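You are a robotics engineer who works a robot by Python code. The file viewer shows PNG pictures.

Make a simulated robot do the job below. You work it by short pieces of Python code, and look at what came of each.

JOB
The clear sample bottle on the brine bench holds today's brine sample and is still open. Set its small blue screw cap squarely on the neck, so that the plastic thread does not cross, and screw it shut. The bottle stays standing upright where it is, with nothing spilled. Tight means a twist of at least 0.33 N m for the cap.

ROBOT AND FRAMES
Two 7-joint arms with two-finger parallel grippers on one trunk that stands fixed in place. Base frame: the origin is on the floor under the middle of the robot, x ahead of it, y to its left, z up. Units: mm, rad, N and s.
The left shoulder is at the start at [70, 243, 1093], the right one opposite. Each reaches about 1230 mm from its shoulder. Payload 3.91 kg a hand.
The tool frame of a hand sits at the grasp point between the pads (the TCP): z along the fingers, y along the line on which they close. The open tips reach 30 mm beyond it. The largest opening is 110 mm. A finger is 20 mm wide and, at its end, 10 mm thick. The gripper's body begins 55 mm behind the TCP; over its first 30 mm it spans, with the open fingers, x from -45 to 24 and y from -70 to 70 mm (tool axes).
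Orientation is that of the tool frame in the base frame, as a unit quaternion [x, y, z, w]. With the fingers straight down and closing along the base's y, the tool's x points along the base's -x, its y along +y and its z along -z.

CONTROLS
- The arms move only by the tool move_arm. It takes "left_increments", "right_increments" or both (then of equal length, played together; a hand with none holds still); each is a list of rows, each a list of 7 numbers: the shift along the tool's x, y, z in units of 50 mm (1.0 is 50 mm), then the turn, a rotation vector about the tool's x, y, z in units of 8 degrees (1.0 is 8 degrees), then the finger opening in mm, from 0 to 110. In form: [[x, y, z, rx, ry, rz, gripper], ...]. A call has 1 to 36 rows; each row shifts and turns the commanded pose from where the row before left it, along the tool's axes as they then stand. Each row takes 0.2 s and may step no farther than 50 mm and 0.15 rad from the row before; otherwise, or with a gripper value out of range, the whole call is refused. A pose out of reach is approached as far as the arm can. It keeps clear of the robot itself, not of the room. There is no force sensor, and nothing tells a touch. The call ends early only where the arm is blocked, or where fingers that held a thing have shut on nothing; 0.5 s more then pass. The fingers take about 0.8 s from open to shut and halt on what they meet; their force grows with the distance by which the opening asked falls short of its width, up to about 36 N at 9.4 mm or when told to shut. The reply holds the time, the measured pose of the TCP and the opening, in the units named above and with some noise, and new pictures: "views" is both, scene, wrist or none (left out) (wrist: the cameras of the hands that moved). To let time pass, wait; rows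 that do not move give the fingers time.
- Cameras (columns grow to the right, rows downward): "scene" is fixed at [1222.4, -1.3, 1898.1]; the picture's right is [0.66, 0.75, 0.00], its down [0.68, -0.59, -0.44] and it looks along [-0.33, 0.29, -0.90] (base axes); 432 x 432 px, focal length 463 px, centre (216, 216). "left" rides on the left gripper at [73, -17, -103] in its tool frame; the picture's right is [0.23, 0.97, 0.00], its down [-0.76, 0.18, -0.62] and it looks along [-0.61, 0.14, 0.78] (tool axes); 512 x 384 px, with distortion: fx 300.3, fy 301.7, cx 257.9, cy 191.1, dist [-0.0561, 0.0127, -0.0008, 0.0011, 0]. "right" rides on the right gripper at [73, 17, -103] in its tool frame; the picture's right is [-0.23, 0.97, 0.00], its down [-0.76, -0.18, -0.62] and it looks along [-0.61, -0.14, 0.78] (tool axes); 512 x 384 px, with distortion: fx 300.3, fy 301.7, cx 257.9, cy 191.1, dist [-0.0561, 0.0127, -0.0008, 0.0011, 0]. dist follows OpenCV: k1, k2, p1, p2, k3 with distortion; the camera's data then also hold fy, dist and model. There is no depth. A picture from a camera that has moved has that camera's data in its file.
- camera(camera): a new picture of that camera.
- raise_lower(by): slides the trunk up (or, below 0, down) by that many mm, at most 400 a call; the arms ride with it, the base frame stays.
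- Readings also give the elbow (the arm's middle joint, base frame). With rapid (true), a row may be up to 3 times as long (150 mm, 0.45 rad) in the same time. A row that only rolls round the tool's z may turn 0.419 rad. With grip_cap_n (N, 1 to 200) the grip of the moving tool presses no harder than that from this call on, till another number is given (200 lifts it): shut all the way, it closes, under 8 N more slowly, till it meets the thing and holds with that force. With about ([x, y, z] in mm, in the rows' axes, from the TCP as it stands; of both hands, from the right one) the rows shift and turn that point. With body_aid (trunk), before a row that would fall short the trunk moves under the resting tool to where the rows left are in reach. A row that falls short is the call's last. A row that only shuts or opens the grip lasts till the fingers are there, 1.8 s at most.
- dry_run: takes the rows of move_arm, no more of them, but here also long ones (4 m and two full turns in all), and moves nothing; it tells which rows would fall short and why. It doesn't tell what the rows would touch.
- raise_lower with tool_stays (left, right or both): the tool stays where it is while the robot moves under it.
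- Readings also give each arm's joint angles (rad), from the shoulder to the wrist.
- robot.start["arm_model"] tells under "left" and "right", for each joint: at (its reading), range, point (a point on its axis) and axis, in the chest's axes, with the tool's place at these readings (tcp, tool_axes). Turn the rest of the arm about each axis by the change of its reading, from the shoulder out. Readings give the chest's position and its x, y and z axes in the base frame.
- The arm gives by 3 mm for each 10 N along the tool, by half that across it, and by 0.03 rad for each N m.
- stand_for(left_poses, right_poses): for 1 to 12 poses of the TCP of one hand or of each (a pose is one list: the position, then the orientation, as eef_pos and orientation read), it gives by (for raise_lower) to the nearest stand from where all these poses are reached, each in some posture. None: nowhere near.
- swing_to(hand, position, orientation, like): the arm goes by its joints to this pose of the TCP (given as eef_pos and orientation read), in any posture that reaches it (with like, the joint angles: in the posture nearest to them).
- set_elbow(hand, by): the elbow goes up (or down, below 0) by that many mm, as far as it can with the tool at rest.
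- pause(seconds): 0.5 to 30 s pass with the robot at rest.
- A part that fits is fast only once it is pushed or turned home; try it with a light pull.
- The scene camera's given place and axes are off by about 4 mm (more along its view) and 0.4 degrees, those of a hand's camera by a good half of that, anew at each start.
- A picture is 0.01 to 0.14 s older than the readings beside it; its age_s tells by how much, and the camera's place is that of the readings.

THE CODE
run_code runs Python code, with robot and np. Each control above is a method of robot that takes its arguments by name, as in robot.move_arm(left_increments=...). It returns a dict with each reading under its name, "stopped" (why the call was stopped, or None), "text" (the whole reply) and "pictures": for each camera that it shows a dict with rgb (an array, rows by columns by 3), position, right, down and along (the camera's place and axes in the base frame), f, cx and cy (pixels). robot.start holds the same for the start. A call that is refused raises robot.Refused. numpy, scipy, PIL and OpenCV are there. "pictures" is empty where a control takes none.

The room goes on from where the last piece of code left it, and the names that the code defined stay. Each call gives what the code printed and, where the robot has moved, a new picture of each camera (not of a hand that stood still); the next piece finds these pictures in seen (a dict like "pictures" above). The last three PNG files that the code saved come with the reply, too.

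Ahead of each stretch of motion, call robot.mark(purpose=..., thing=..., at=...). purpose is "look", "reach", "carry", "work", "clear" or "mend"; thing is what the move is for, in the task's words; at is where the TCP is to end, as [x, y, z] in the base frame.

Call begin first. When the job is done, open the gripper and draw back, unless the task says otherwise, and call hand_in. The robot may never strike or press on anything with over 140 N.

Request:
begin()

```text
The code runs in /workdir/runs/start0.
time_s: 0.0
left_eef_pos: [608.7, 422.7, 1196.5]
left_orientation: [-0.001, 1.0, -0.001, -0.001]
left_gripper_width: 109.8
left_joint angles: [1.864, 1.213, -1.299, 1.988, -1.237, 2.014, -2.278]
left_elbow: [281.0, 736.4, 1165.9]
right_eef_pos: [869.8, -170.5, 1148.1]
right_orientation: [0.0, 1.0, -0.001, 0.0]
right_gripper_width: 110.2
right_joint angles: [1.614, 0.555, -1.145, 1.442, 1.543, -2.014, 0.888]
right_elbow: [545.6, -498.8, 1127.9]
trunk travel left (down, up): [-538.0, 402.0]
chest position: [10.1, 2.0, 1092.0]
chest axes: [[1.0, -0.0002, -0.0094], [0.0002, 1.0, -0.002], [0.0094, 0.002, 1.0]]
at 0 s; pictures: scene, right, left
```

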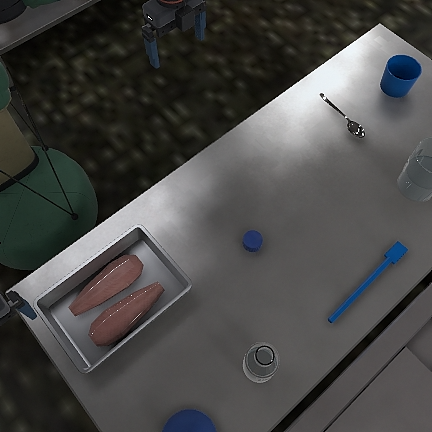

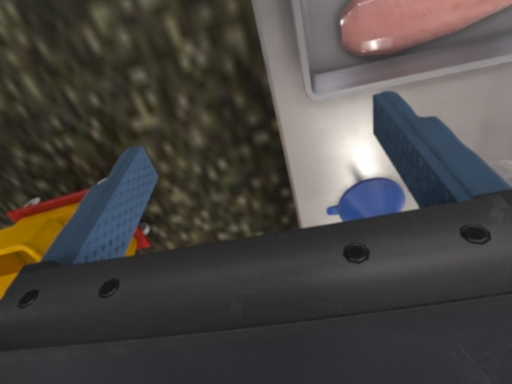

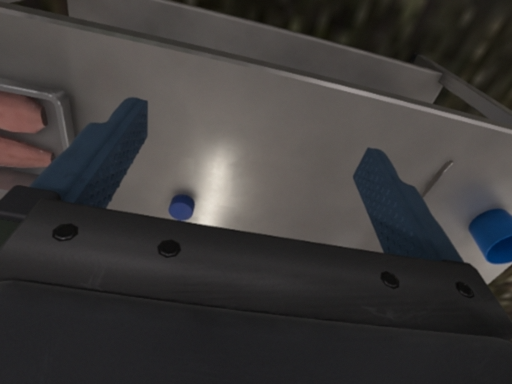

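```python
import cv2, json
from PIL import Image
s=robot.start
print(s.keys())
for k,v in s['pictures'].items():
    print(k,{a:(b if a!='rgb' else b.shape) for a,b in v.items()})
print(s['arm_model'])
print(s['text'])
def up(img,name,box=None,k=3):
    if box: img=img[box[1]:box[3],box[0]:box[2]]
    Image.fromarray(cv2.resize(np.ascontiguousarray(img),None,fx=k,fy=k,interpolation=cv2.INTER_CUBIC)).save(name)
up(s['pictures']['scene']['rgb'],'a.png',k=3)
up(s['pictures']['left']['rgb'],'b.png',k=2)
up(s['pictures']['right']['rgb'],'c.png',k=2)
```

```text
dict_keys(['stopped', 'text', 'time_s', 'left_eef_pos', 'left_orientation', 'left_gripper_width', 'left_joint angles', 'left_elbow', 'right_eef_pos', 'right_orientation', 'right_gripper_width', 'right_joint angles', 'right_elbow', 'trunk travel left (down, up)', 'chest position', 'chest axes', 'pictures', 'arm_model'])
scene {'position': array([ 1.2224e+03, -1.3000e+00,  1.8981e+03]), 'right': array([0.6565, 0.7543, 0.    ]), 'down': array([ 0.6771, -0.5893, -0.4408]), 'along': array([-0.3325,  0.2894, -0.8976]), 'f': 462.7, 'cx': 216.0, 'cy': 216.0, 'age_s': 0.088, 'rgb': (432, 432, 3)}
right {'position': array([ 797.9, -151.7, 1251.3]), 'right': array([ 0.2283,  0.9736, -0.0019]), 'down': array([ 0.7612, -0.1772,  0.6238]), 'along': array([ 0.607 , -0.1439, -0.7815]), 'f': 300.3, 'cx': 257.9, 'cy': 191.1, 'fy': 301.7, 'dist': array([-0.0561,  0.0127, -0.0008,  0.0011,  0.    ]), 'model': 'radial', 'age_s': 0.02, 'rgb': (384, 512, 3)}
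left {'position': array([ 535. ,  406.9, 1299.2]), 'right': array([-0.2263,  0.9741,  0.0013]), 'down': array([0.7621, 0.1762, 0.6231]), 'along': array([ 0.6067,  0.1419, -0.7822]), 'f': 300.3, 'cx': 257.9, 'cy': 191.1, 'fy': 301.7, 'dist': array([-0.0561,  0.0127, -0.0008,  0.0011,  0.    ]), 'model': 'radial', 'age_s': 0.041, 'rgb': (384, 512, 3)}
{'left': {'at': [1.86419, 1.2137, -1.29905, 1.98758, -1.23726, 2.01394, -2.27835], 'range': [[-1.15192, 2.96706], [-0.40143, 2.56563], [-2.56563, 2.56563], [0.03491, 2.51327], [-2.86234, 2.86234], [-2.00713, 2.00713], [-3.00197, 3.00197]], 'point': [[59.7, 153.6, 1.6], [59.7, 240.3, 1.8], [113.8, 392.2, 19.0], [269.1, 734.3, 78.7], [384.7, 651.1, 159.9], [581.4, 417.6, 308.2], [582.4, 417.8, 253.2]], 'axis': [[0.0, -1.0, -0.002], [-0.2982, -0.002, 0.9545], [-0.3336, -0.9367, -0.1061], [0.5273, -0.0921, -0.8446], [-0.5795, 0.688, -0.4368], [0.7597, 0.65, 0.0158], [-0.0179, -0.0034, 0.9998]], 'slides': [False, False, False, False, False, False, False], 'tcp': [584.8, 418.2, 118.3], 'tool_axes': [[-0.9998, -0.0001, -0.0179], [-0.0001, 1.0, 0.0034], [0.0179, 0.0034, -0.9998]]}, 'right': {'at': [1.61478, 0.55501, -1.14511, 1.44234, 1.54287, -2.01481, 0.8875], 'range': [[-1.15192, 2.96706], [-0.40143, 2.56563], [-2.56563, 2.56563], [0.03491, 2.51327], [-2.86234, 2.86234], [-2.00713, 2.00713], [-3.00197, 3.00197]], 'point': [[59.7, -158.1, 1.0], [59.7, -244.7, 0.8], [197.4, -330.3, 8.0], [535.6, -501.1, 41.1], [654.5, -412.5, 111.1], [845.3, -175.1, 261.0], [846.3, -175.0, 206.0]], 'axis': [[0.0, -1.0, -0.002], [0.0533, 0.002, -0.9986], [0.8487, -0.5271, 0.0443], [-0.2659, -0.3528, 0.8971], [0.5622, 0.6992, 0.4416], [0.7754, -0.6314, 0.0126], [0.0182, 0.0024, -0.9998]], 'slides': [False, False, False, False, False, False, False], 'tcp':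 [848.8, -174.7, 71.1], 'tool_axes': [[-0.9998, 0.0001, -0.0182], [0.0, 1.0, 0.0024], [0.0182, 0.0024, -0.9998]]}}
time_s: 0.0
left_eef_pos: [608.7, 422.7, 1196.5]
left_orientation: [-0.001, 1.0, -0.001, -0.001]
left_gripper_width: 109.8
left_joint angles: [1.864, 1.213, -1.299, 1.988, -1.237, 2.014, -2.278]
left_elbow: [281.0, 736.4, 1165.9]
right_eef_pos: [869.8, -170.5, 1148.1]
right_orientation: [0.0, 1.0, -0.001, 0.0]
right_gripper_width: 110.2
right_joint angles: [1.614, 0.555, -1.145, 1.442, 1.543, -2.014, 0.888]
right_elbow: [545.6, -498.8, 1127.9]
trunk travel left (down, up): [-538.0, 402.0]
chest position: [10.1, 2.0, 1092.0]
chest axes: [[1.0, -0.0002, -0.0094], [0.0002, 1.0, -0.002], [0.0094, 0.002, 1.0]]
at 0 s; pictures: a.png, b.png, c.png
```

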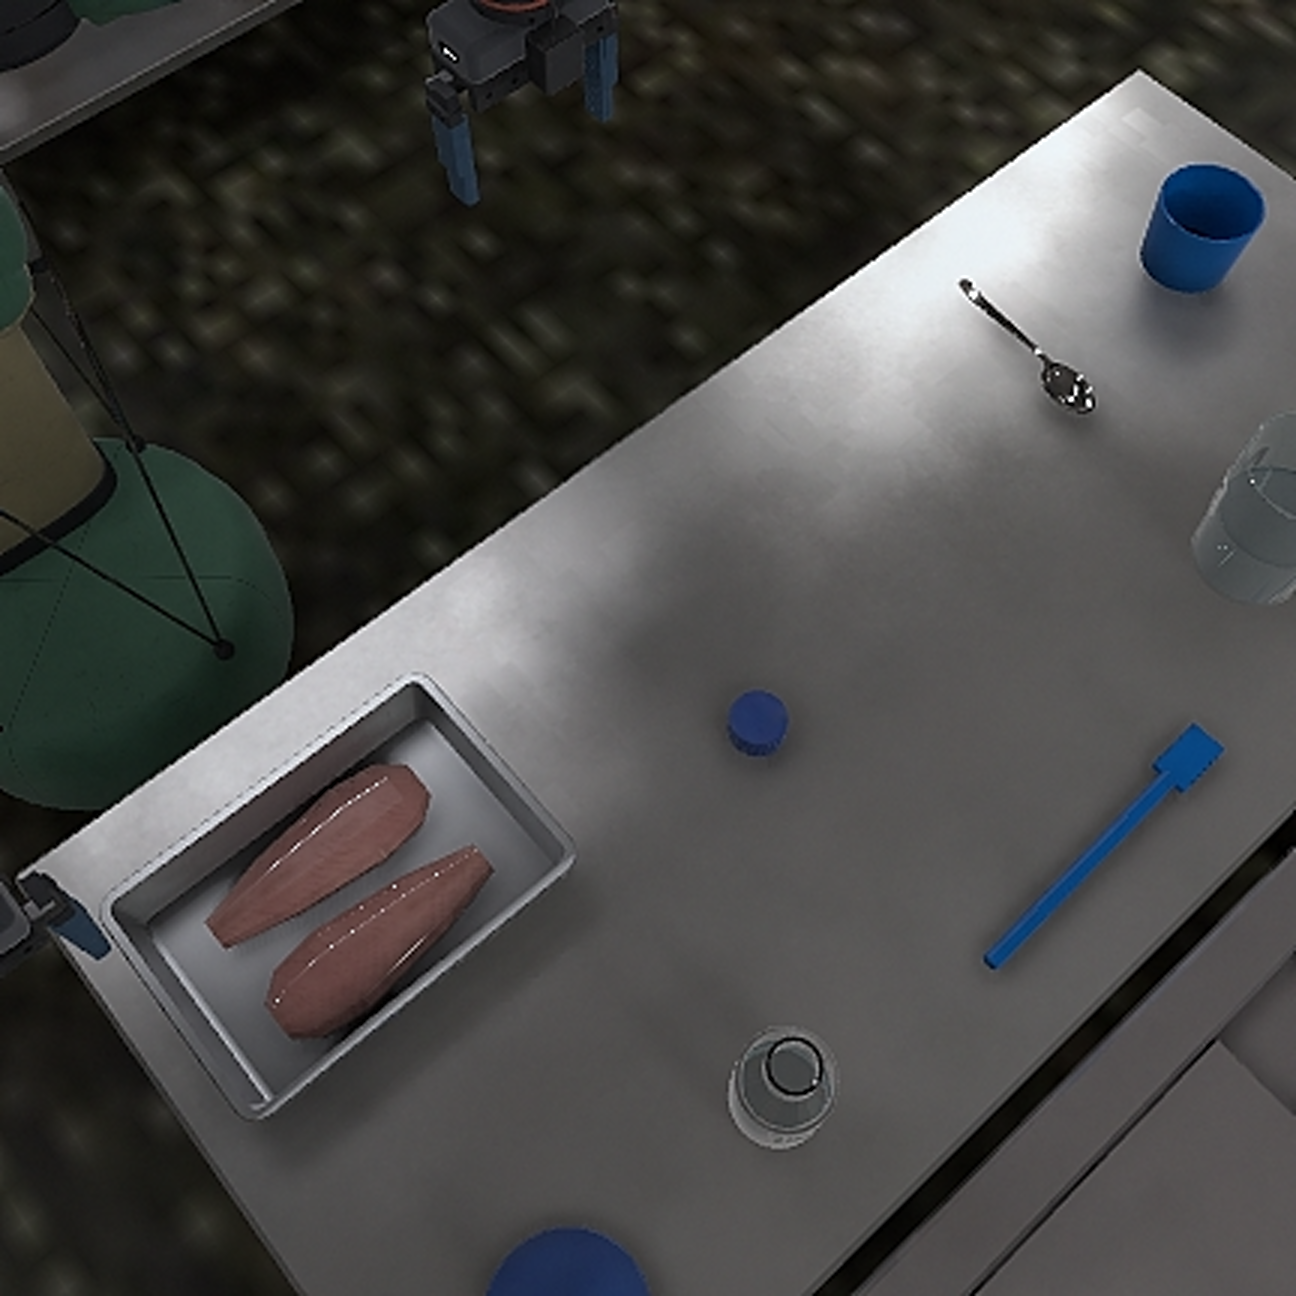

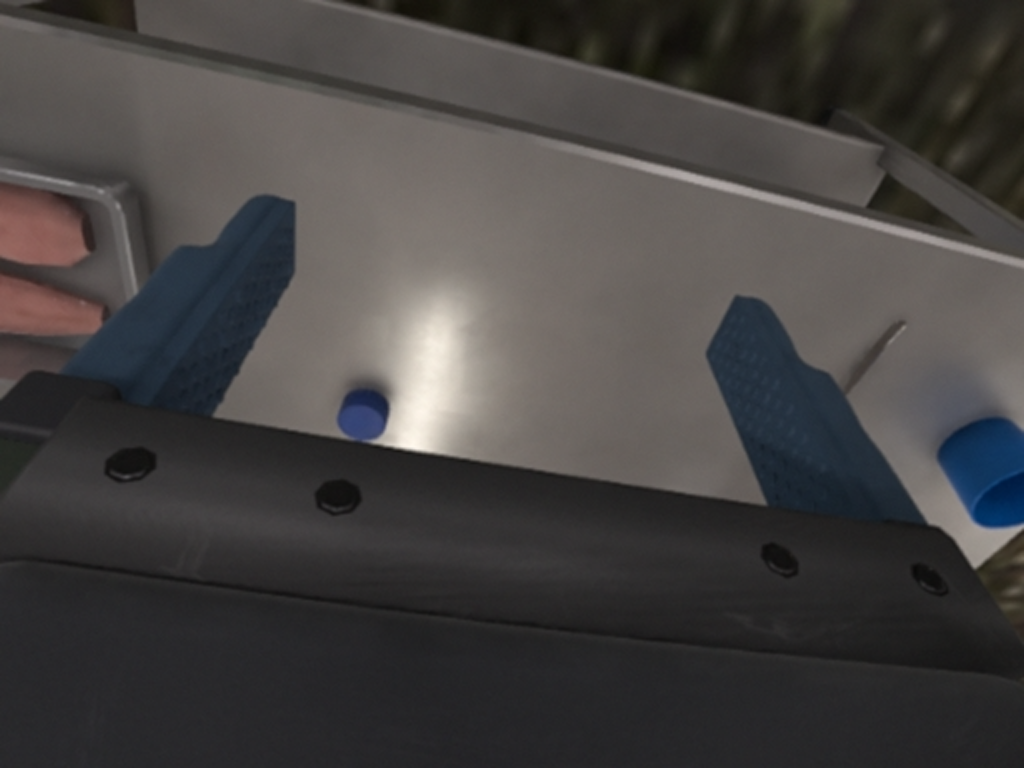

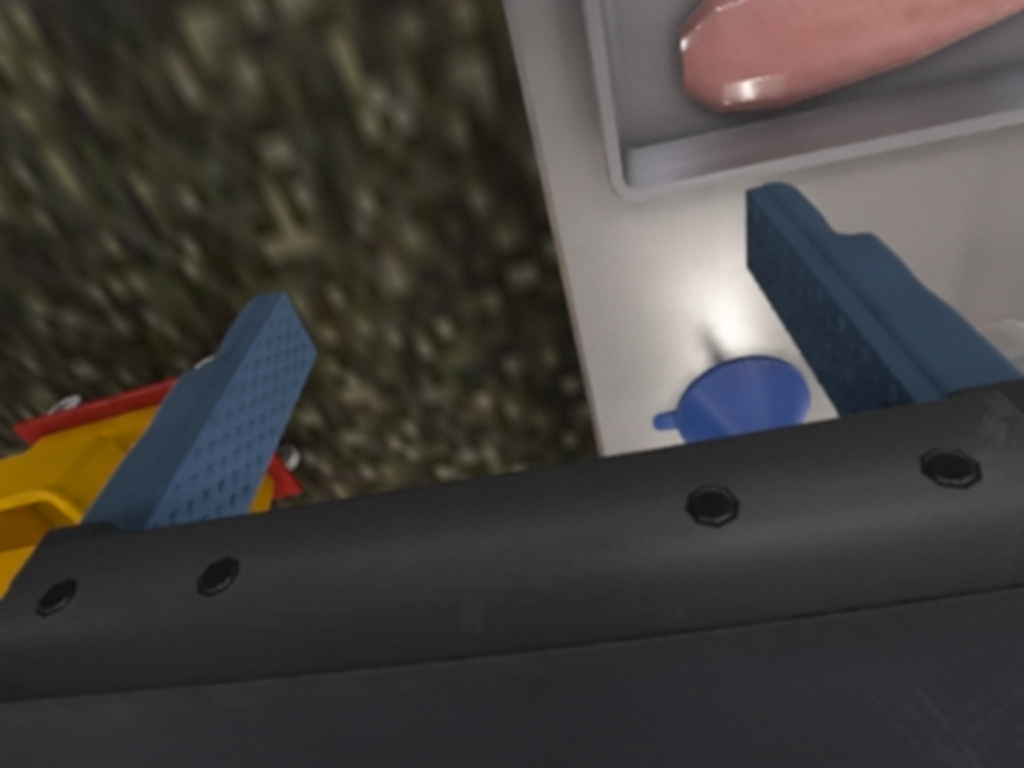

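```python
from scipy.spatial.transform import Rotation as R
from scipy.optimize import least_squares
def Kof(p): return np.array([[p['f'],0,p['cx']],[0,p.get('fy',p['f']),p['cy']],[0,0,1.]])
def Rof(p):
    M=np.array([p['right'],p['down'],p['along']]).T
    u,_,vt=np.linalg.svd(M); return u@vt
def ray(p,uv):
    d=p.get('dist',np.zeros(5))
    n=cv2.undistortPoints(np.array([[uv]],float),Kof(p),np.array(d,float))[0,0]
    v=Rof(p)@np.array([n[0],n[1],1.]); return np.array(p['position'],float),v/np.linalg.norm(v)
def proj(p,X):
    X=np.atleast_2d(np.array(X,float)); c=(X-p['position'])@Rof(p)
    uv,_=cv2.projectPoints(c.reshape(-1,1,3),np.zeros(3),np.zeros(3),Kof(p),np.array(p.get('dist',np.zeros(5)),float))
    return uv.reshape(-1,2)
def tri(obs):
    A=np.zeros((3,3));b=np.zeros(3);rs=[]
    for p,uv in obs:
        o,d=ray(p,uv);M=np.eye(3)-np.outer(d,d);A+=M;b+=M@o;rs.append((o,d))
    X=np.linalg.solve(A,b)
    return X,[float(np.linalg.norm(np.cross(X-o,d))) for o,d in rs]
def atz(p,uv,z):
    o,d=ray(p,uv);return o+d*(z-o[2])/d[2]
P=s['pictures'];S0,L0,R0=P['scene'],P['left'],P['right']
np.set_printoptions(precision=3,suppress=True)
def gam(img,g=0.7): return (255*(img/255.)**g).astype(np.uint8)
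a=cv2.resize(gam(S0['rgb'][220:262,232:274]),None,fx=14,fy=14,interpolation=cv2.INTER_CUBIC)
b=cv2.resize(gam(L0['rgb'][186:228,160:202]),None,fx=14,fy=14,interpolation=cv2.INTER_CUBIC)
Image.fromarray(np.hstack([a,b])).save('a.png')
up(gam(S0['rgb']),'b.png',(230,330,294,394),14)
print(tri([(S0,(252.5,238.7)),(L0,(180.5,210.3))]))
# tray corner
print(tri([(S0,(84.5,372)),(R0,(312,97))]))
print(tri([(S0,(139.5,225.3)),(L0,(61,93))]))
# spoon end
print(tri([(S0,(321,94)),(L0,(452,161))]))
```

```text
(array([945.755, 352.571, 873.647]), [2.7843706245157125, 2.7843706245157294])
(array([ 945.028, -119.667,  899.808]), [0.3828770067122246, 0.3828770067121652])
(array([745.203, 168.547, 887.208]), [0.7812979755528647, 0.7812979755527988])
(array([738.108, 820.316, 849.508]), [3.9230664751597413, 3.923066475159817])
at 0 s; pictures: a.png, b.png
```

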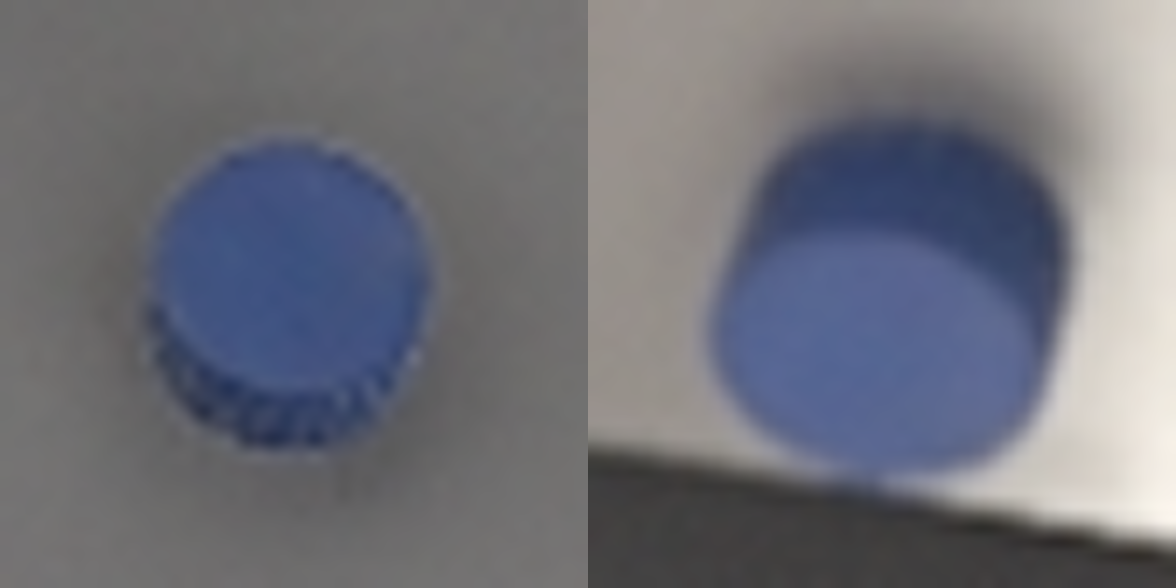

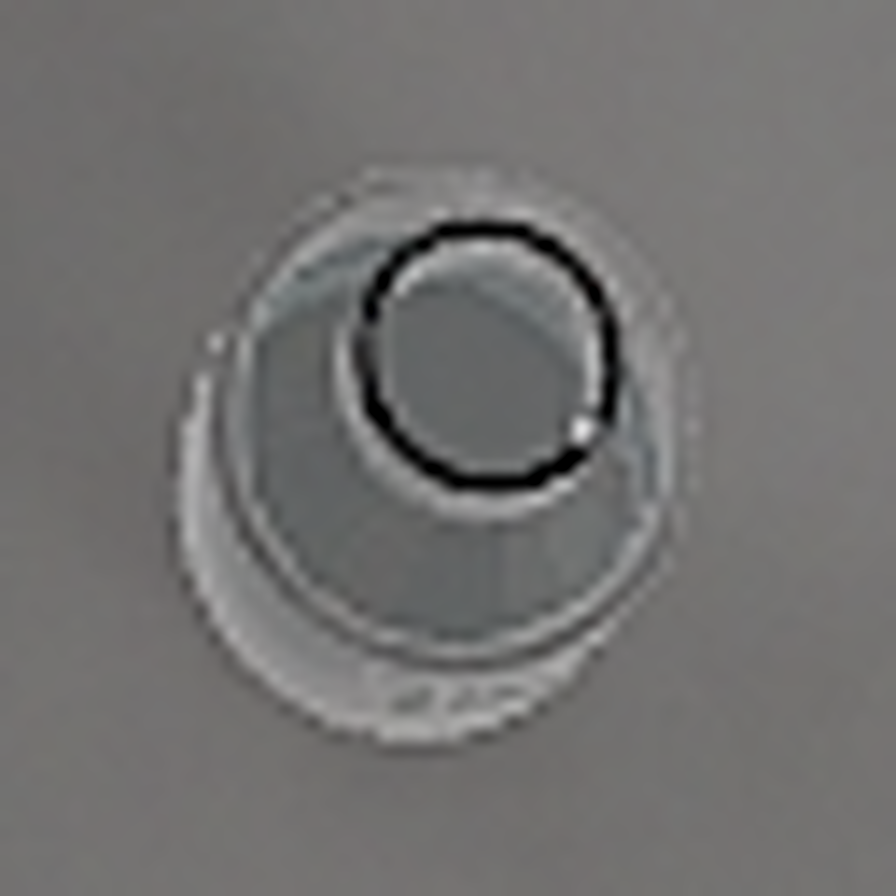

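```python
def avg(cam,n=8):
    ps=[robot.camera(camera=cam)['pictures'][cam] for _ in range(n)]
    p=dict(ps[-1]); p['rgbf']=np.mean([q['rgb'].astype(float) for q in ps],0); p['rgb']=p['rgbf'].round().astype(np.uint8)
    for k in ['position','right','down','along']: p[k]=np.mean([q[k] for q in ps],0)
    return p
S1=avg('scene');R1=avg('right');L1=avg('left')
r=robot.camera(camera='scene');print(r['text'])
def crop(p,box,k,lo=None,hi=None,g=1.0):
    im=p['rgbf'] if 'rgbf' in p else p['rgb'].astype(float)
    im=im[box[1]:box[3],box[0]:box[2]]
    lo=np.percentile(im,0.5) if lo is None else lo; hi=np.percentile(im,99.7) if hi is None else hi
    im=np.clip((im-lo)/(hi-lo),0,1)**g*255
    return np.ascontiguousarray(np.clip(cv2.resize(im,None,fx=k,fy=k,interpolation=cv2.INTER_CUBIC),0,255).astype(np.uint8))
Image.fromarray(crop(S1,(230,330,294,394),14)).save('a.png')
Image.fromarray(crop(R1,(440,120,512,220),10)).save('b.png')
for z in [850,900,950,980,1000,1020]:
    print(z,atz(S1,(264.4,355),z),atz(S1,(259.5,365.5),z))
for nm,uv in dict(funnel=(189,430),tray1=(192,287),tray2=(84.5,372),corner=(7,291),corner2=(380,23),edge=(271,431),edge2=(431,271),scoop=(330,321),scoop2=(398,246),jug=(420,180)).items():
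    print(nm,atz(S1,uv,848))
```

```text
taken
850 [1160.917  193.325  850.   ] [1169.986  169.926  850.   ]
900 [1163.85  184.04  900.  ] [1172.487  161.758  900.   ]
950 [1166.783  174.755  950.   ] [1174.987  153.589  950.   ]
980 [1168.543  169.185  980.   ] [1176.487  148.688  980.   ]
1000 [1169.717  165.471 1000.   ] [1177.488  145.421 1000.   ]
1020 [1170.89   161.757 1020.   ] [1178.488  142.154 1020.   ]
funnel [1167.433  -27.204  848.   ]
tray1 [936.655 172.594 848.   ]
tray2 [ 930.522 -125.422  848.   ]
corner [ 659.679 -160.429  848.   ]
corner2 [ 660.047 1179.47   848.   ]
edge [1279.699   98.941  848.   ]
edge2 [1281.031  628.593  848.   ]
scoop [1204.403  358.175  848.   ]
scoop2 [1187.974  619.894  848.   ]
jug [1105.96   811.005  848.   ]
at 0 s; pictures: a.png, b.png
```

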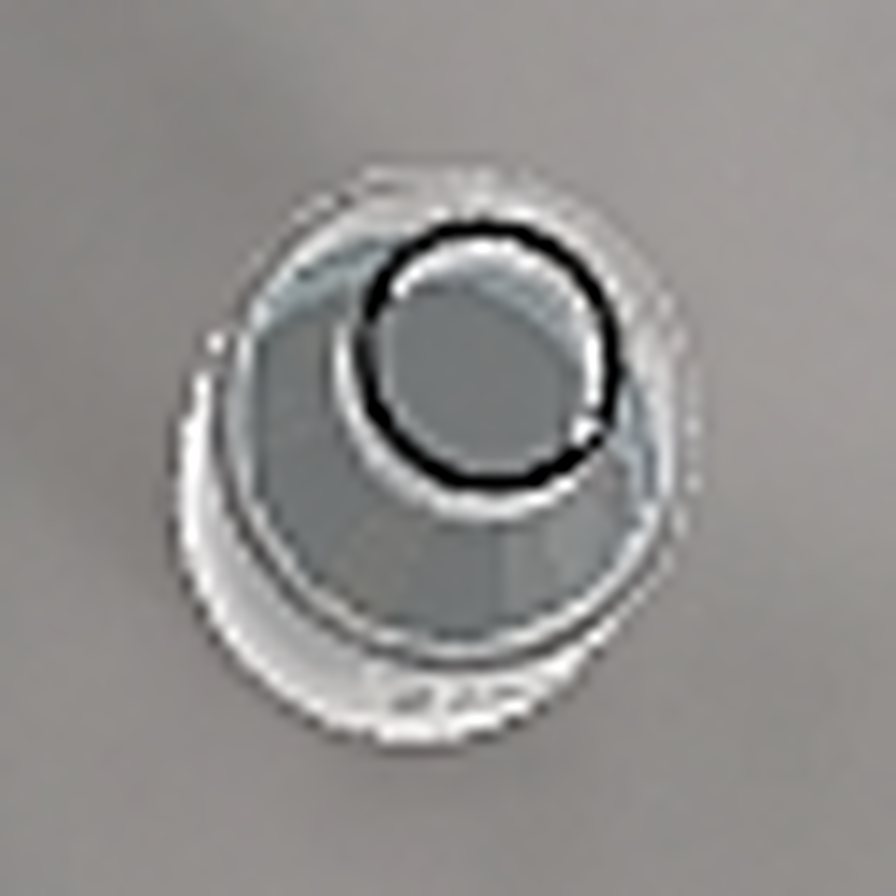

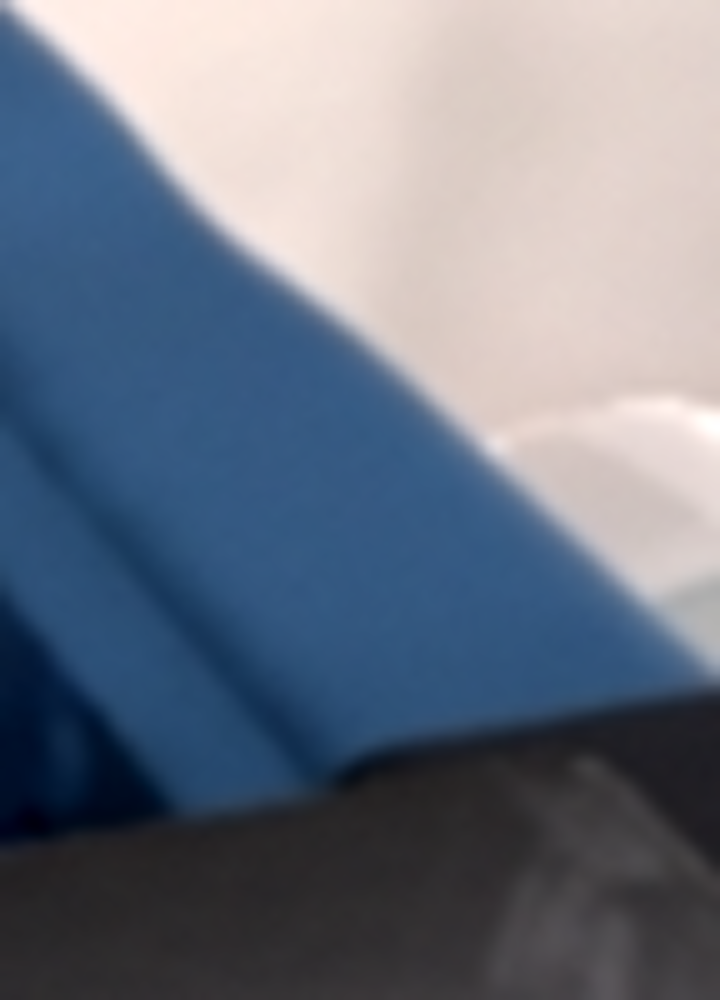

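```python
AM=s['arm_model']
for h in AM:
    p=np.array(AM[h]['point']);print(h,np.linalg.norm(p[3]-p[1]),np.linalg.norm(p[5]-p[3]),np.linalg.norm(np.array(AM[h]['tcp'])-p[5]))
def ori(az,tilt,flip=False):
    # tool z leans by tilt (deg) from straight down toward azimuth az (deg); flip: camera on the far/upper side
    M=R.from_euler('z',az,degrees=True)*R.from_euler('y',-tilt,degrees=True)*R.from_quat([0,1,0,0])
    if flip: M=M*R.from_euler('z',180,degrees=True)
    return M
print(ori(0,45).as_matrix(),ori(0,45,True).as_matrix())
def pose(p,M): return list(map(float,p))+list(map(float,M.as_quat()))
for t in [0,10,20,25,30,45]:
    r=robot.stand_for(left_poses=[pose([1170,167,1000],ori(0,t))]);print(t,r['text'])
im=crop(S1,(130,0,230,80),10,g=0.6)
for dy in(-55,55):
  for dz in (0,-30):
    uv=proj(S1,np.array(s['left_eef_pos'])+[0,dy,dz])[0]
    cv2.circle(im,tuple(((uv-[130,0]+0.5)*10).astype(int)),4,(255,0,0),-1)
Image.fromarray(im).save('a.png')
```

```text
left 542.0313367324808 500.5001798201475 189.9313823463621
right 542.0755113450524 500.54580210006753 189.93267228152192
[[-0.707  0.     0.707]
 [ 0.     1.     0.   ]
 [-0.707  0.    -0.707]] [[ 0.707  0.     0.707]
 [ 0.    -1.    -0.   ]
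 [ 0.707  0.    -0.707]]
0 by: None
10 by: None
20 by: None
25 by: None
30 by: None
45 by: 0.0
at 0 s; pictures: scene, a.png
```

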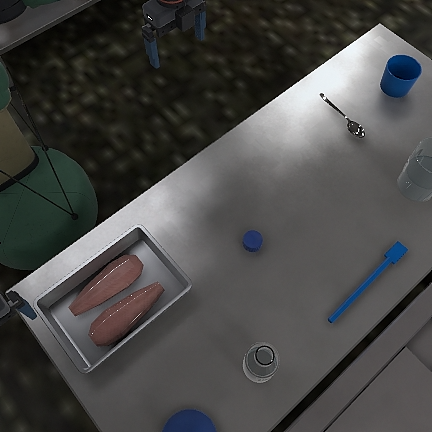

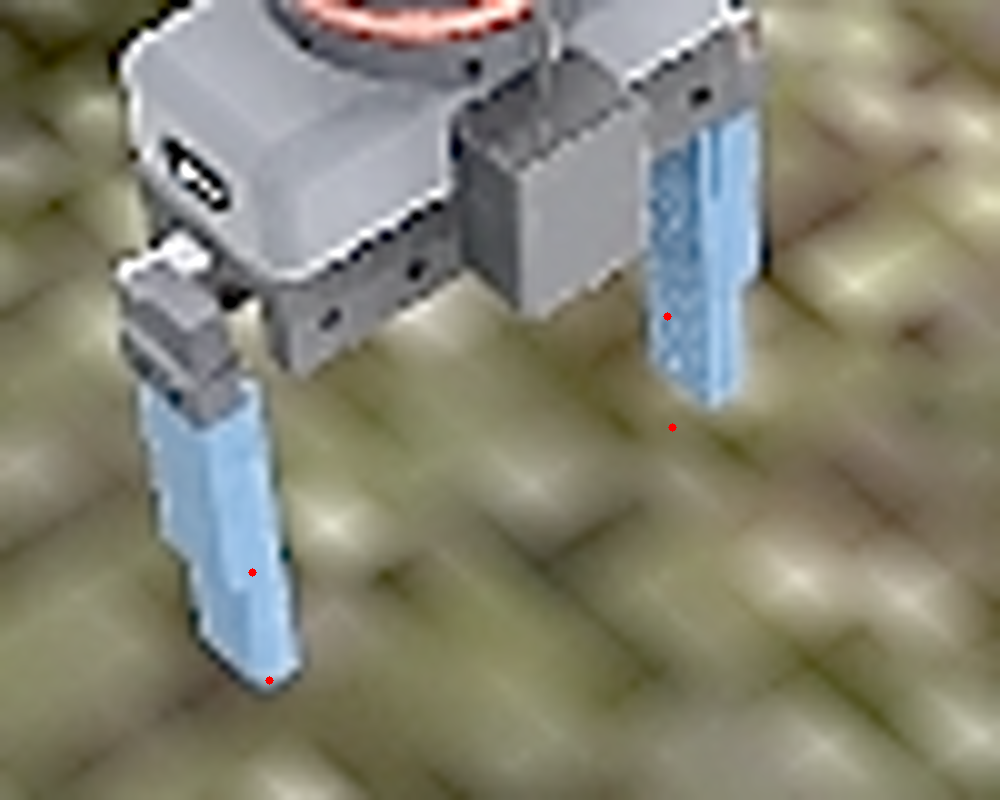

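```python
CMD={h:(np.array(s[h+'_eef_pos'],float),R.from_quat(s[h+'_orientation'])) for h in('left','right')}
def rows_from(start,poses,grip):
    p,M=start;out=[]
    g=np.broadcast_to(grip,(len(poses),))
    for (q,N),gg in zip(poses,g):
        d=M.inv().apply(np.array(q,float)-p)/50; w=(M.inv()*N).as_rotvec()/np.radians(8)
        out.append([float(x) for x in [*d,*w,gg]]); p,M=np.array(q,float),N
    return out
B=np.array([1170,167,985.])
def gp(c,M,off): return (np.array(c,float)-M.apply([0,0,off]),M)
mid=(np.array([780,390,1100.]),ori(0,20)*R.from_euler('z',90,degrees=True))
mid2=(np.array([780,390,1100.]),ori(0,20)*R.from_euler('z',-90,degrees=True))
for m in (mid,mid2):
    ps=[m,gp([946,352,865],ori(0,45,True),15),gp(B+[0,0,40],ori(0,45,True),15)]+[gp(B,ori(a,45,True),15) for a in [0,20,30,40,50,60,70]]
    r=robot.dry_run(left_increments=rows_from(CMD['left'],ps,60));print(r)
```

```text
{'stopped': None, 'text': 'left hand would fall short: row 1, 2, 3, 4, 5, 6, 7, 8, 9, 10 (row 1: joint 7 at its end (1 is at the shoulder); short by 114.0 mm and 0.908 rad; no clear posture reaches the last pose from here; with body_aid the robot looks for a place from which the rows are in reach)', 'left hand would fall short': 'row 1, 2, 3, 4, 5, 6, 7, 8, 9, 10 (row 1: joint 7 at its end (1 is at the shoulder); short by 114.0 mm and 0.908 rad; no clear posture reaches the last pose from here; with body_aid the robot looks for a place from which the rows are in reach)', 'pictures': {}}
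{'stopped': None, 'text': 'left hand would fall short: row 10 (row 10: the arm is stretched; short by 4.0 mm and 0.175 rad; no clear posture reaches the last pose from here; with body_aid the robot looks for a place from which the rows are in reach)', 'left hand would fall short': 'row 10 (row 10: the arm is stretched; short by 4.0 mm and 0.175 rad; no clear posture reaches the last pose from here; with body_aid the robot looks for a place from which the rows are in reach)', 'pictures': {}}
at 0 s; pictures: scene
```

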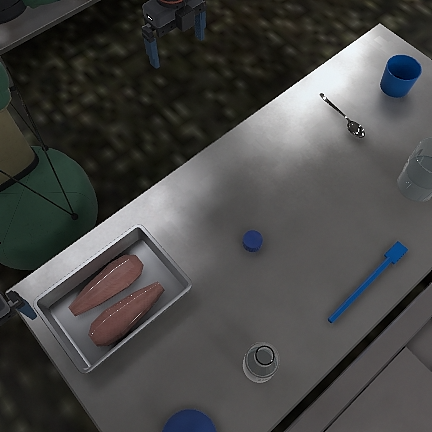

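```python
for t in [25,30,35,40,45,55]:
  for sg in (1,-1):
    azs=[sg*a for a in range(0,95,5)]
    ps=[mid2,gp([946,352,865],ori(0,t,True),15),gp(B+[0,0,40],ori(0,t,True),15)]+[gp(B,ori(a,t,True),15) for a in azs]
    r=robot.dry_run(left_increments=rows_from(CMD['left'],ps,60))['text']
    import re
    m=re.search(r'row (\d+)',r)
    print(t,sg,(azs[int(m.group(1))-4] if int(m.group(1))>=4 else 'early') if m else None,r[r.find('('):][:90])
for fl in (True,False):
  for t in [65,75,85]:
    for sg in (1,-1):
        m1=(np.array([930,-100,1080.]),ori(15,30)*R.from_euler('z',sg*90 if fl else 0,degrees=True))
        azs=list(range(20,80,5))
        ps=[m1,gp([1050,60,1000],ori(20,t,fl),15)]+[gp([1170,167,900],ori(a,t,fl),15) for a in azs]
        r=robot.dry_run(right_increments=rows_from(CMD['right'],ps,110))['text']
        m=re.search(r'row (\d+)',r)
        print(fl,t,sg,(azs[int(m.group(1))-3] if int(m.group(1))>=3 else 'early') if m else None,r[r.find('('):][:190])
```

```text
25 1 50 (row 14: the arm is stretched; short by 4.0 mm and 0.122 rad; no clear posture reaches the
25 -1 -55 (row 15: the arm is stretched; short by 3.0 mm and 0.087 rad; no clear posture reaches the
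30 1 55 (row 15: the arm is stretched; short by 2.0 mm and 0.105 rad; no clear posture reaches the
30 -1 -60 (row 16: the arm is stretched; short by 1.0 mm and 0.052 rad; no clear posture reaches the
35 1 60 (row 16: the arm is stretched; short by 2.0 mm and 0.105 rad; no clear posture reaches the
35 -1 -65 (row 17: the arm is stretched; short by 1.0 mm and 0.052 rad; no clear posture reaches the
40 1 65 (row 17: the arm is stretched; short by 3.0 mm and 0.122 rad; no clear posture reaches the
40 -1 -70 (row 18: the arm is stretched; short by 2.0 mm and 0.087 rad; no clear posture reaches the
45 1 65 (row 17: the arm is stretched; short by 3.0 mm and 0.087 rad; no clear posture reaches the
45 -1 -75 (row 19: the arm is stretched; short by 4.0 mm and 0.122 rad; no clear posture reaches the
55 1 70 (row 18: the arm is stretched; short by 3.0 mm and 0.14 rad; no clear posture reaches the 
55 -1 -75 (row 19: the arm is stretched; short by 2.0 mm and 0.087 rad; no clear posture reaches the
True 65 1 20 (row 3: the arm would meet the robot's body; short by 163.0 mm and 0.0 rad; no clear posture reaches the last pose from here; with body_aid the robot looks for a place from which the rows ar
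True 65 -1 65 (row 12: the arm is stretched; short by 2.0 mm and 0.07 rad; no clear posture reaches the last pose from here; with body_aid the robot looks for a place from which the rows are in reach)
True 75 1 20 (row 3: the arm would meet the robot's body; short by 128.0 mm and 0.0 rad; no clear posture reaches the last pose from here; with body_aid the robot looks for a place from which the rows ar
True 75 -1 70 (row 13: the arm is stretched; short by 4.0 mm and 0.122 rad; no clear posture reaches the last pose from here; with body_aid the robot looks for a place from which the rows are in reach)
True 85 1 20 (row 3: the arm would meet the robot's body; short by 77.0 mm and 0.0 rad; no clear posture reaches the last pose from here; with body_aid the robot looks for a place from which the rows are
True 85 -1 65 (row 12: the arm is stretched; short by 1.0 mm and 0.052 rad; no clear posture reaches the last pose from here; with body_aid the robot looks for a place from which the rows are in reach)
False 65 1 65 (row 12: the arm is stretched; short by 2.0 mm and 0.07 rad; no clear posture reaches the last pose from here; with body_aid the robot looks for a place from which the rows are in reach)
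False 65 -1 65 (row 12: the arm is stretched; short by 2.0 mm and 0.07 rad; no clear posture reaches the last pose from here; with body_aid the robot looks for a place from which the rows are in reach)
False 75 1 70 (row 13: the arm is stretched; short by 3.0 mm and 0.14 rad; no clear posture reaches the last pose from here; with body_aid the robot looks for a place from which the rows are in reach)
False 75 -1 70 (row 13: the arm is stretched; short by 3.0 mm and 0.14 rad; no clear posture reaches the last pose from here; with body_aid the robot looks for a place from which the rows are in reach)
False 85 1 65 (row 12: the arm is stretched; short by 2.0 mm and 0.052 rad; no clear posture reaches the last pose from here; with body_aid the robot looks for a place from which the rows are in reach)
False 85 -1 65 (row 12: the arm is stretched; short by 2.0 mm and 0.052 rad; no clear posture reaches the last pose from here; with body_aid the robot looks for a place from which the rows are in reach)
at 0 s; pictures: scene
```

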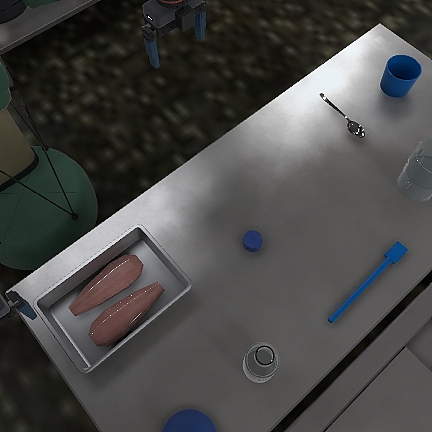

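```python
def ease(n,a=0.2):
    t=(np.arange(n)+0.5)/n; v=np.minimum(1,np.minimum(t,1-t)/a); return np.cumsum(v)/v.sum()
def maxstep(rows):
    r=np.array(rows);return np.linalg.norm(r[:,:3],axis=1).max()*50,np.linalg.norm(r[:,3:6],axis=1).max()*np.radians(8)
LOG=[]
def report(r):
    print('t',r['time_s'],'stopped',r['stopped'],'chest',r['chest position'])
    for h in('left','right'):
        p=np.array(r[h+'_eef_pos']);M=R.from_quat(r[h+'_orientation'])
        print(h,p,'dpos',p-CMD[h][0],'drot(mrad)',(1000*(M*CMD[h][1].inv()).as_rotvec()).round(1),'w',r[h+'_gripper_width'],'q',r[h+'_joint angles'],'elbow',r[h+'_elbow'])
def go(left=None,right=None,gl=None,gr=None,dry=False,**kw):
    a={}
    if left is not None:a['left_increments']=rows_from(CMD['left'],left,gl)
    if right is not None:a['right_increments']=rows_from(CMD['right'],right,gr)
    if dry:
        print({k:maxstep(v) for k,v in a.items()});t=robot.dry_run(**a)['text'];print(t);return t
    r=robot.move_arm(**a,**kw)
    if left is not None:CMD['left']=(np.array(left[-1][0],float),left[-1][1])
    if right is not None:CMD['right']=(np.array(right[-1][0],float),right[-1][1])
    LOG.append(r);report(r);return r
TL=40
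p0,M0=CMD['left']
pre=gp([946,352,867],ori(0,TL,True),20+70)
def bez(pts,u):
    pts=[np.array(p,float) for p in pts]
    while len(pts)>1: pts=[a*(1-u)+b*u for a,b in zip(pts[:-1],pts[1:])]
    return pts[0]
us=ease(27,0.15)
path=[(bez([p0,[790,375,1090],pre[0]],u),ori(0,TL*u)*R.from_euler('z',-180*u,degrees=True)) for u in us]
gl=np.interp(us,[0,0.6,0.8,1],[110,110,80,80])
t=go(left=path,gl=gl,dry=True)
if 'fall short' not in t or 'no row' in t:
    robot.mark(purpose='reach',thing='small blue screw cap',at=[float(x) for x in gp([946,352,867],pre[1],20)[0]])
    r=go(left=path,gl=gl)
```

```text
{'left_increments': (np.float64(18.318321792581546), np.float64(0.14021887983951428))}
every row is in reach
t 6.5 stopped None chest [9.9, 3.0, 1092.5]
left [885.9 351.1 939.3] dpos [-2.249 -0.9    3.356] drot(mrad) [ 1.4  0.2 -3.8] w 80.1 q [1.443, 1.021, -1.405, 1.84, -2.159, 1.166, 0.899] elbow [383.9, 686.3, 1060.5]
right [ 869.5 -170.  1148.2] dpos [-0.3  0.5  0.1] drot(mrad) [-2.  0.  0.] w 110.2 q [1.616, 0.555, -1.145, 1.445, 1.543, -2.018, 0.892] elbow [545.6, -498.8, 1127.9]
at 6 s; pictures: scene, left
```

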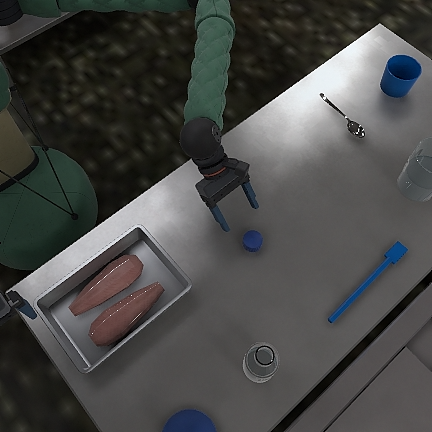

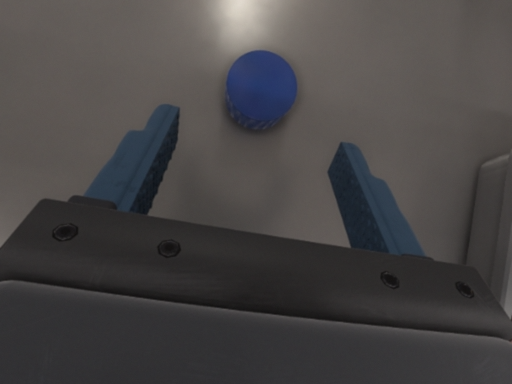

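```python
S2=avg('scene');L2=avg('left')
im=crop(S2,(165,100,285,260),7,g=0.6)
uv=proj(S2,L2['position'])[0];cv2.circle(im,tuple(((uv-[165,100]+0.5)*7).astype(int)),4,(255,0,0),-1)
Image.fromarray(im).save('a.png')
Image.fromarray(crop(L2,(212,40,312,140),10)).save('b.png')
print({k:v for k,v in L2.items() if 'rgb' not in k})
print(r['text'])
from scipy.ndimage import map_coordinates,gaussian_filter
def edge_pts(img,c,r0,r1,angs,sign=-1):
    out=[]
    for a in angs:
        rr=np.arange(r0,r1,0.1);x=c[0]+rr*np.cos(a);y=c[1]+rr*np.sin(a)
        v=map_coordinates(img,[y,x],order=3);g=np.gradient(gaussian_filter(v,5))*sign
        i=np.argmax(g);out.append((x[i],y[i]))
    return np.array(out)
def blue(p): f=p['rgbf'];return (f[...,2]-f[...,0])/(f.sum(-1)+30)
def sil_res(p,pts,c,rad,z0,z1):
    # signed distance (px) of points to the outline of an upright cylinder
    th=np.linspace(0,2*np.pi,180,endpoint=False)
    X=np.vstack([np.c_[c[0]+rad*np.cos(th),c[1]+rad*np.sin(th),np.full(180,z)] for z in(z0,z1)])
    uv=proj(p,X);from scipy.spatial import ConvexHull
    E=ConvexHull(uv).equations
    return (pts@E[:,:2].T+E[:,2]).max(1)
A=np.linspace(0,2*np.pi,60,endpoint=False)
e2=edge_pts(L2['rgbf'][...,0],(261,90),28,46,A,1)
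e1=edge_pts(L1['rgbf'][...,0],(181.3,206.7),8,16,A[(A<0.8)|(A>2.5)],1)
es=edge_pts(S1['rgbf'][...,0],(252.2,240.3),7,14,A,1)
def f(x,use):
    o=[sil_res(L2,e2,x[:2],x[2],x[3],x[4])]
    if 'l' in use:o.append(sil_res(L1,e1,x[:2],x[2],x[3],x[4]))
    if 's' in use:o.append(sil_res(S1,es,x[:2],x[2],x[3],x[4]))
    return np.concatenate(o)
for use in('l','s','ls'):
    q=least_squares(f,[946,352,23,848,874],args=(use,),diff_step=1e-5);print(use,q.x,np.std(q.fun))
```

```text
{'position': array([ 874.2,  368.7, 1066.1]), 'right': array([ 0.17 , -0.975,  0.145]), 'down': array([-0.985, -0.173, -0.014]), 'along': array([ 0.039, -0.14 , -0.989]), 'f': 300.3, 'cx': 257.9, 'cy': 191.1, 'fy': 301.7, 'dist': array([-0.056,  0.013, -0.001,  0.001,  0.   ]), 'model': 'radial', 'age_s': 0.035}
time_s: 6.5
left_eef_pos: [885.9, 351.1, 939.3]
left_orientation: [0.94, -0.002, 0.342, 0.0]
left_gripper_width: 80.1
left_joint angles: [1.443, 1.021, -1.405, 1.84, -2.159, 1.166, 0.899]
left_elbow: [383.9, 686.3, 1060.5]
right_eef_pos: [869.5, -170.0, 1148.2]
right_orientation: [0.0, 1.0, -0.002, 0.0]
right_gripper_width: 110.2
right_joint angles: [1.616, 0.555, -1.145, 1.445, 1.543, -2.018, 0.892]
right_elbow: [545.6, -498.8, 1127.9]
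left joints allow a turn about the tool's z of: [4.014, -2.269]
trunk travel left (down, up): [-538.0, 402.0]
chest position: [9.9, 3.0, 1092.5]
chest axes: [[0.9999, 0.0, -0.0105], [0.0, 1.0, -0.0015], [0.0105, 0.0015, 0.9999]]
l [951.039 350.482  22.995 843.539 873.843] 1.8815796240534481
s [947.665 351.479  21.931 852.485 882.67 ] 1.755486255436443
ls [948.022 351.274  21.939 848.281 881.987] 1.6070077341066247
at 6 s; pictures: a.png, b.png
```

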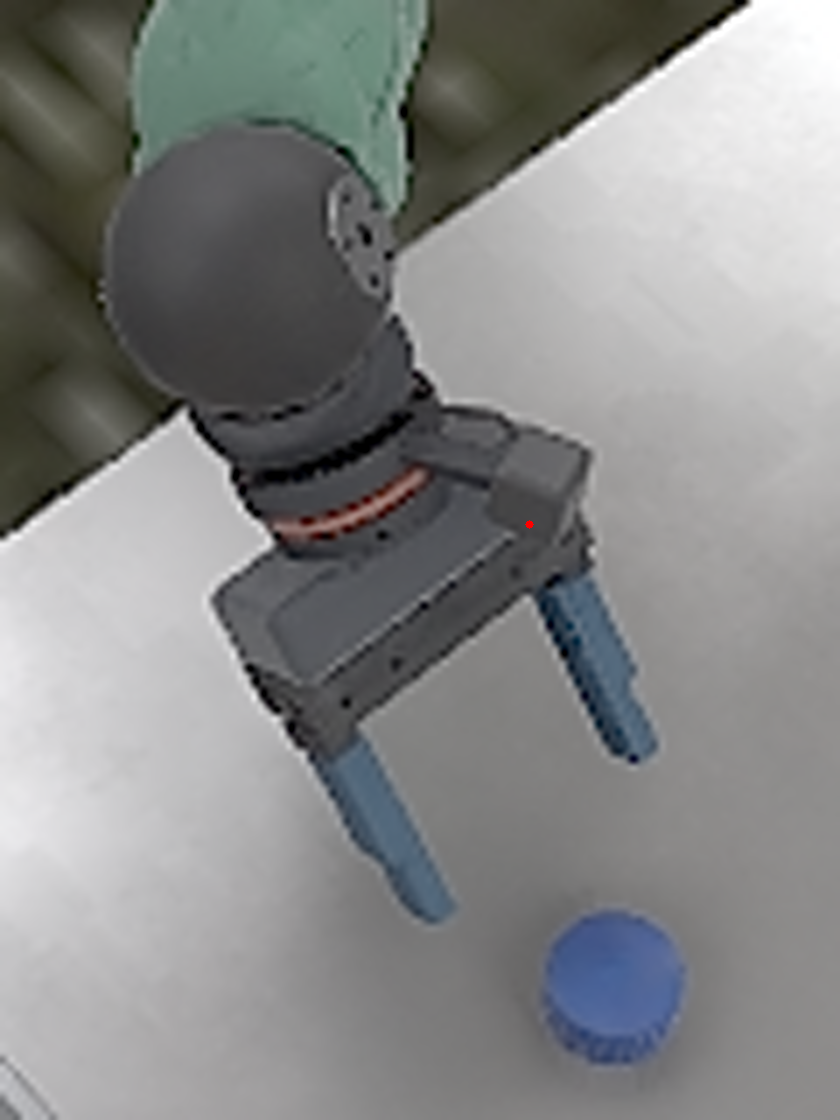

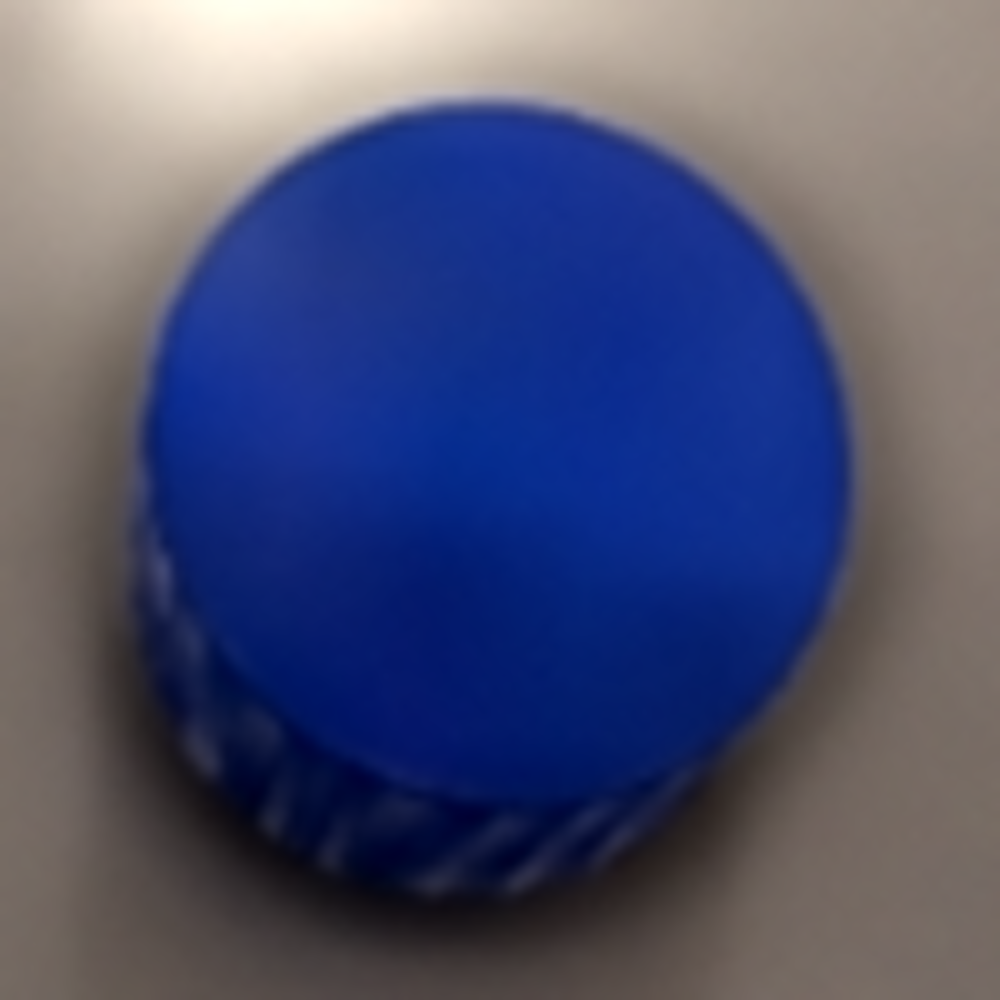

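```python
R2=avg('right',2)
def mount(p,r,h):
    M=R.from_quat(r[h+'_orientation']);return M.inv().apply(p['position']-r[h+'_eef_pos']),(M.inv()*R.from_matrix(Rof(p))).as_rotvec()
np.set_printoptions(precision=4,suppress=True)
print(mount(L0,s,'left'),mount(L1,s,'left'),mount(L2,r,'left'),sep='\n')
print(mount(R0,s,'right'),mount(R1,s,'right'),mount(R2,r,'right'),sep='\n');print(R0['position'],R2['position'],R0['along'],R2['along'])
def bl(p): f=p['rgbf'];return f[...,2]-f[...,0]
e2=edge_pts(bl(L2),(261,90),28,46,A,-1)
e1=edge_pts(bl(L1),(181.3,206.7),8,16,A[(A<1.0)|(A>2.3)],-1)
es=edge_pts(bl(S1),(252.2,240.3),7,14,A,-1)
for use in('l','s','ls'):
    q=least_squares(f,[946,352,23,848,874],args=(use,),diff_step=1e-5,loss='soft_l1',f_scale=0.3);print(use,q.x,np.std(q.fun))
def draw(im,pts,box,k,col=(255,0,0),rad=2):
    for uv in pts: cv2.circle(im,tuple(np.round((np.array(uv)-box[:2]+0.5)*k).astype(int).tolist()),rad,col,-1)
    return im
b2=(212,40,312,140);b1=(161,186,201,226)
Image.fromarray(np.hstack([draw(crop(L2,b2,8,g=0.6),e2,b2,8),draw(crop(L1,b1,20),e1,b1,20)])).save('a.png')
def fk(h,q):
    m=AM[h];T=np.eye(4);pts=[]
    for i in range(7):
        a=np.array(m['axis'][i]);a=a/np.linalg.norm(a);p=np.array(m['point'][i]);pts.append(T[:3,:3]@p+T[:3,3])
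        Ri=R.from_rotvec(a*(q[i]-m['at'][i])).as_matrix();Ti=np.eye(4);Ti[:3,:3]=Ri;Ti[:3,3]=p-Ri@p;T=T@Ti
    return T[:3,:3]@m['tcp']+T[:3,3],T[:3,:3]@np.array(m['tool_axes']).T,np.array(pts)
for rr in (s,r):
    C=np.array(rr['chest axes']).T;p,M,_=fk('left',rr['left_joint angles']);print(C@p+rr['chest position'],rr['left_eef_pos'],R.from_matrix(C@M).as_quat())
# fingers in the hand picture
im=crop(L2,(0,0,512,384),2,g=0.7);M=R.from_quat(r['left_orientation'])
pts=[r['left_eef_pos']+M.apply([x,y,z]) for x in(-10,10) for y in(-40,40) for z in(30,0,-30)]
Image.fromarray(draw(im,proj(L2,pts),(0,0),2)).save('b.png')
```

```text
(array([  73.9369,  -15.8576, -102.5207]), array([-0.5706, -0.4505,  1.2908]))
(array([  73.9369,  -15.8576, -102.5207]), array([-0.5706, -0.4505,  1.2908]))
(array([  72.4504,  -17.7293, -104.6972]), array([-0.5662, -0.4489,  1.2885]))
(array([  71.9   ,   18.5936, -103.2374]), array([-0.4783, -0.6034,  1.7245]))
(array([  71.9   ,   18.5936, -103.2374]), array([-0.4783, -0.6034,  1.7245]))
(array([  72.8   ,   16.6939, -101.5676]), array([-0.4769, -0.6005,  1.7247]))
[ 797.9 -151.7 1251.3] [ 796.7 -152.9 1249.7] [ 0.607  -0.1439 -0.7815] [ 0.6051 -0.1443 -0.783 ]
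l [952.3116 350.1941  23.9788 844.6699 869.0752] 1.501059999548038
s [947.8907 351.3617  22.6209 856.663  880.4122] 1.621552036516561
ls [948.258  351.2008  22.5195 851.4242 879.9422] 1.6542740639867197
[ 596.076   419.8026 1203.8673] [608.7, 422.7, 1196.5] [0.0004 1.     0.0008 0.0041]
[874.8462 349.343  948.8214] [885.9, 351.1, 939.3] [ 0.9378 -0.0032  0.3471 -0.0005]
at 6 s; pictures: a.png, b.png
```

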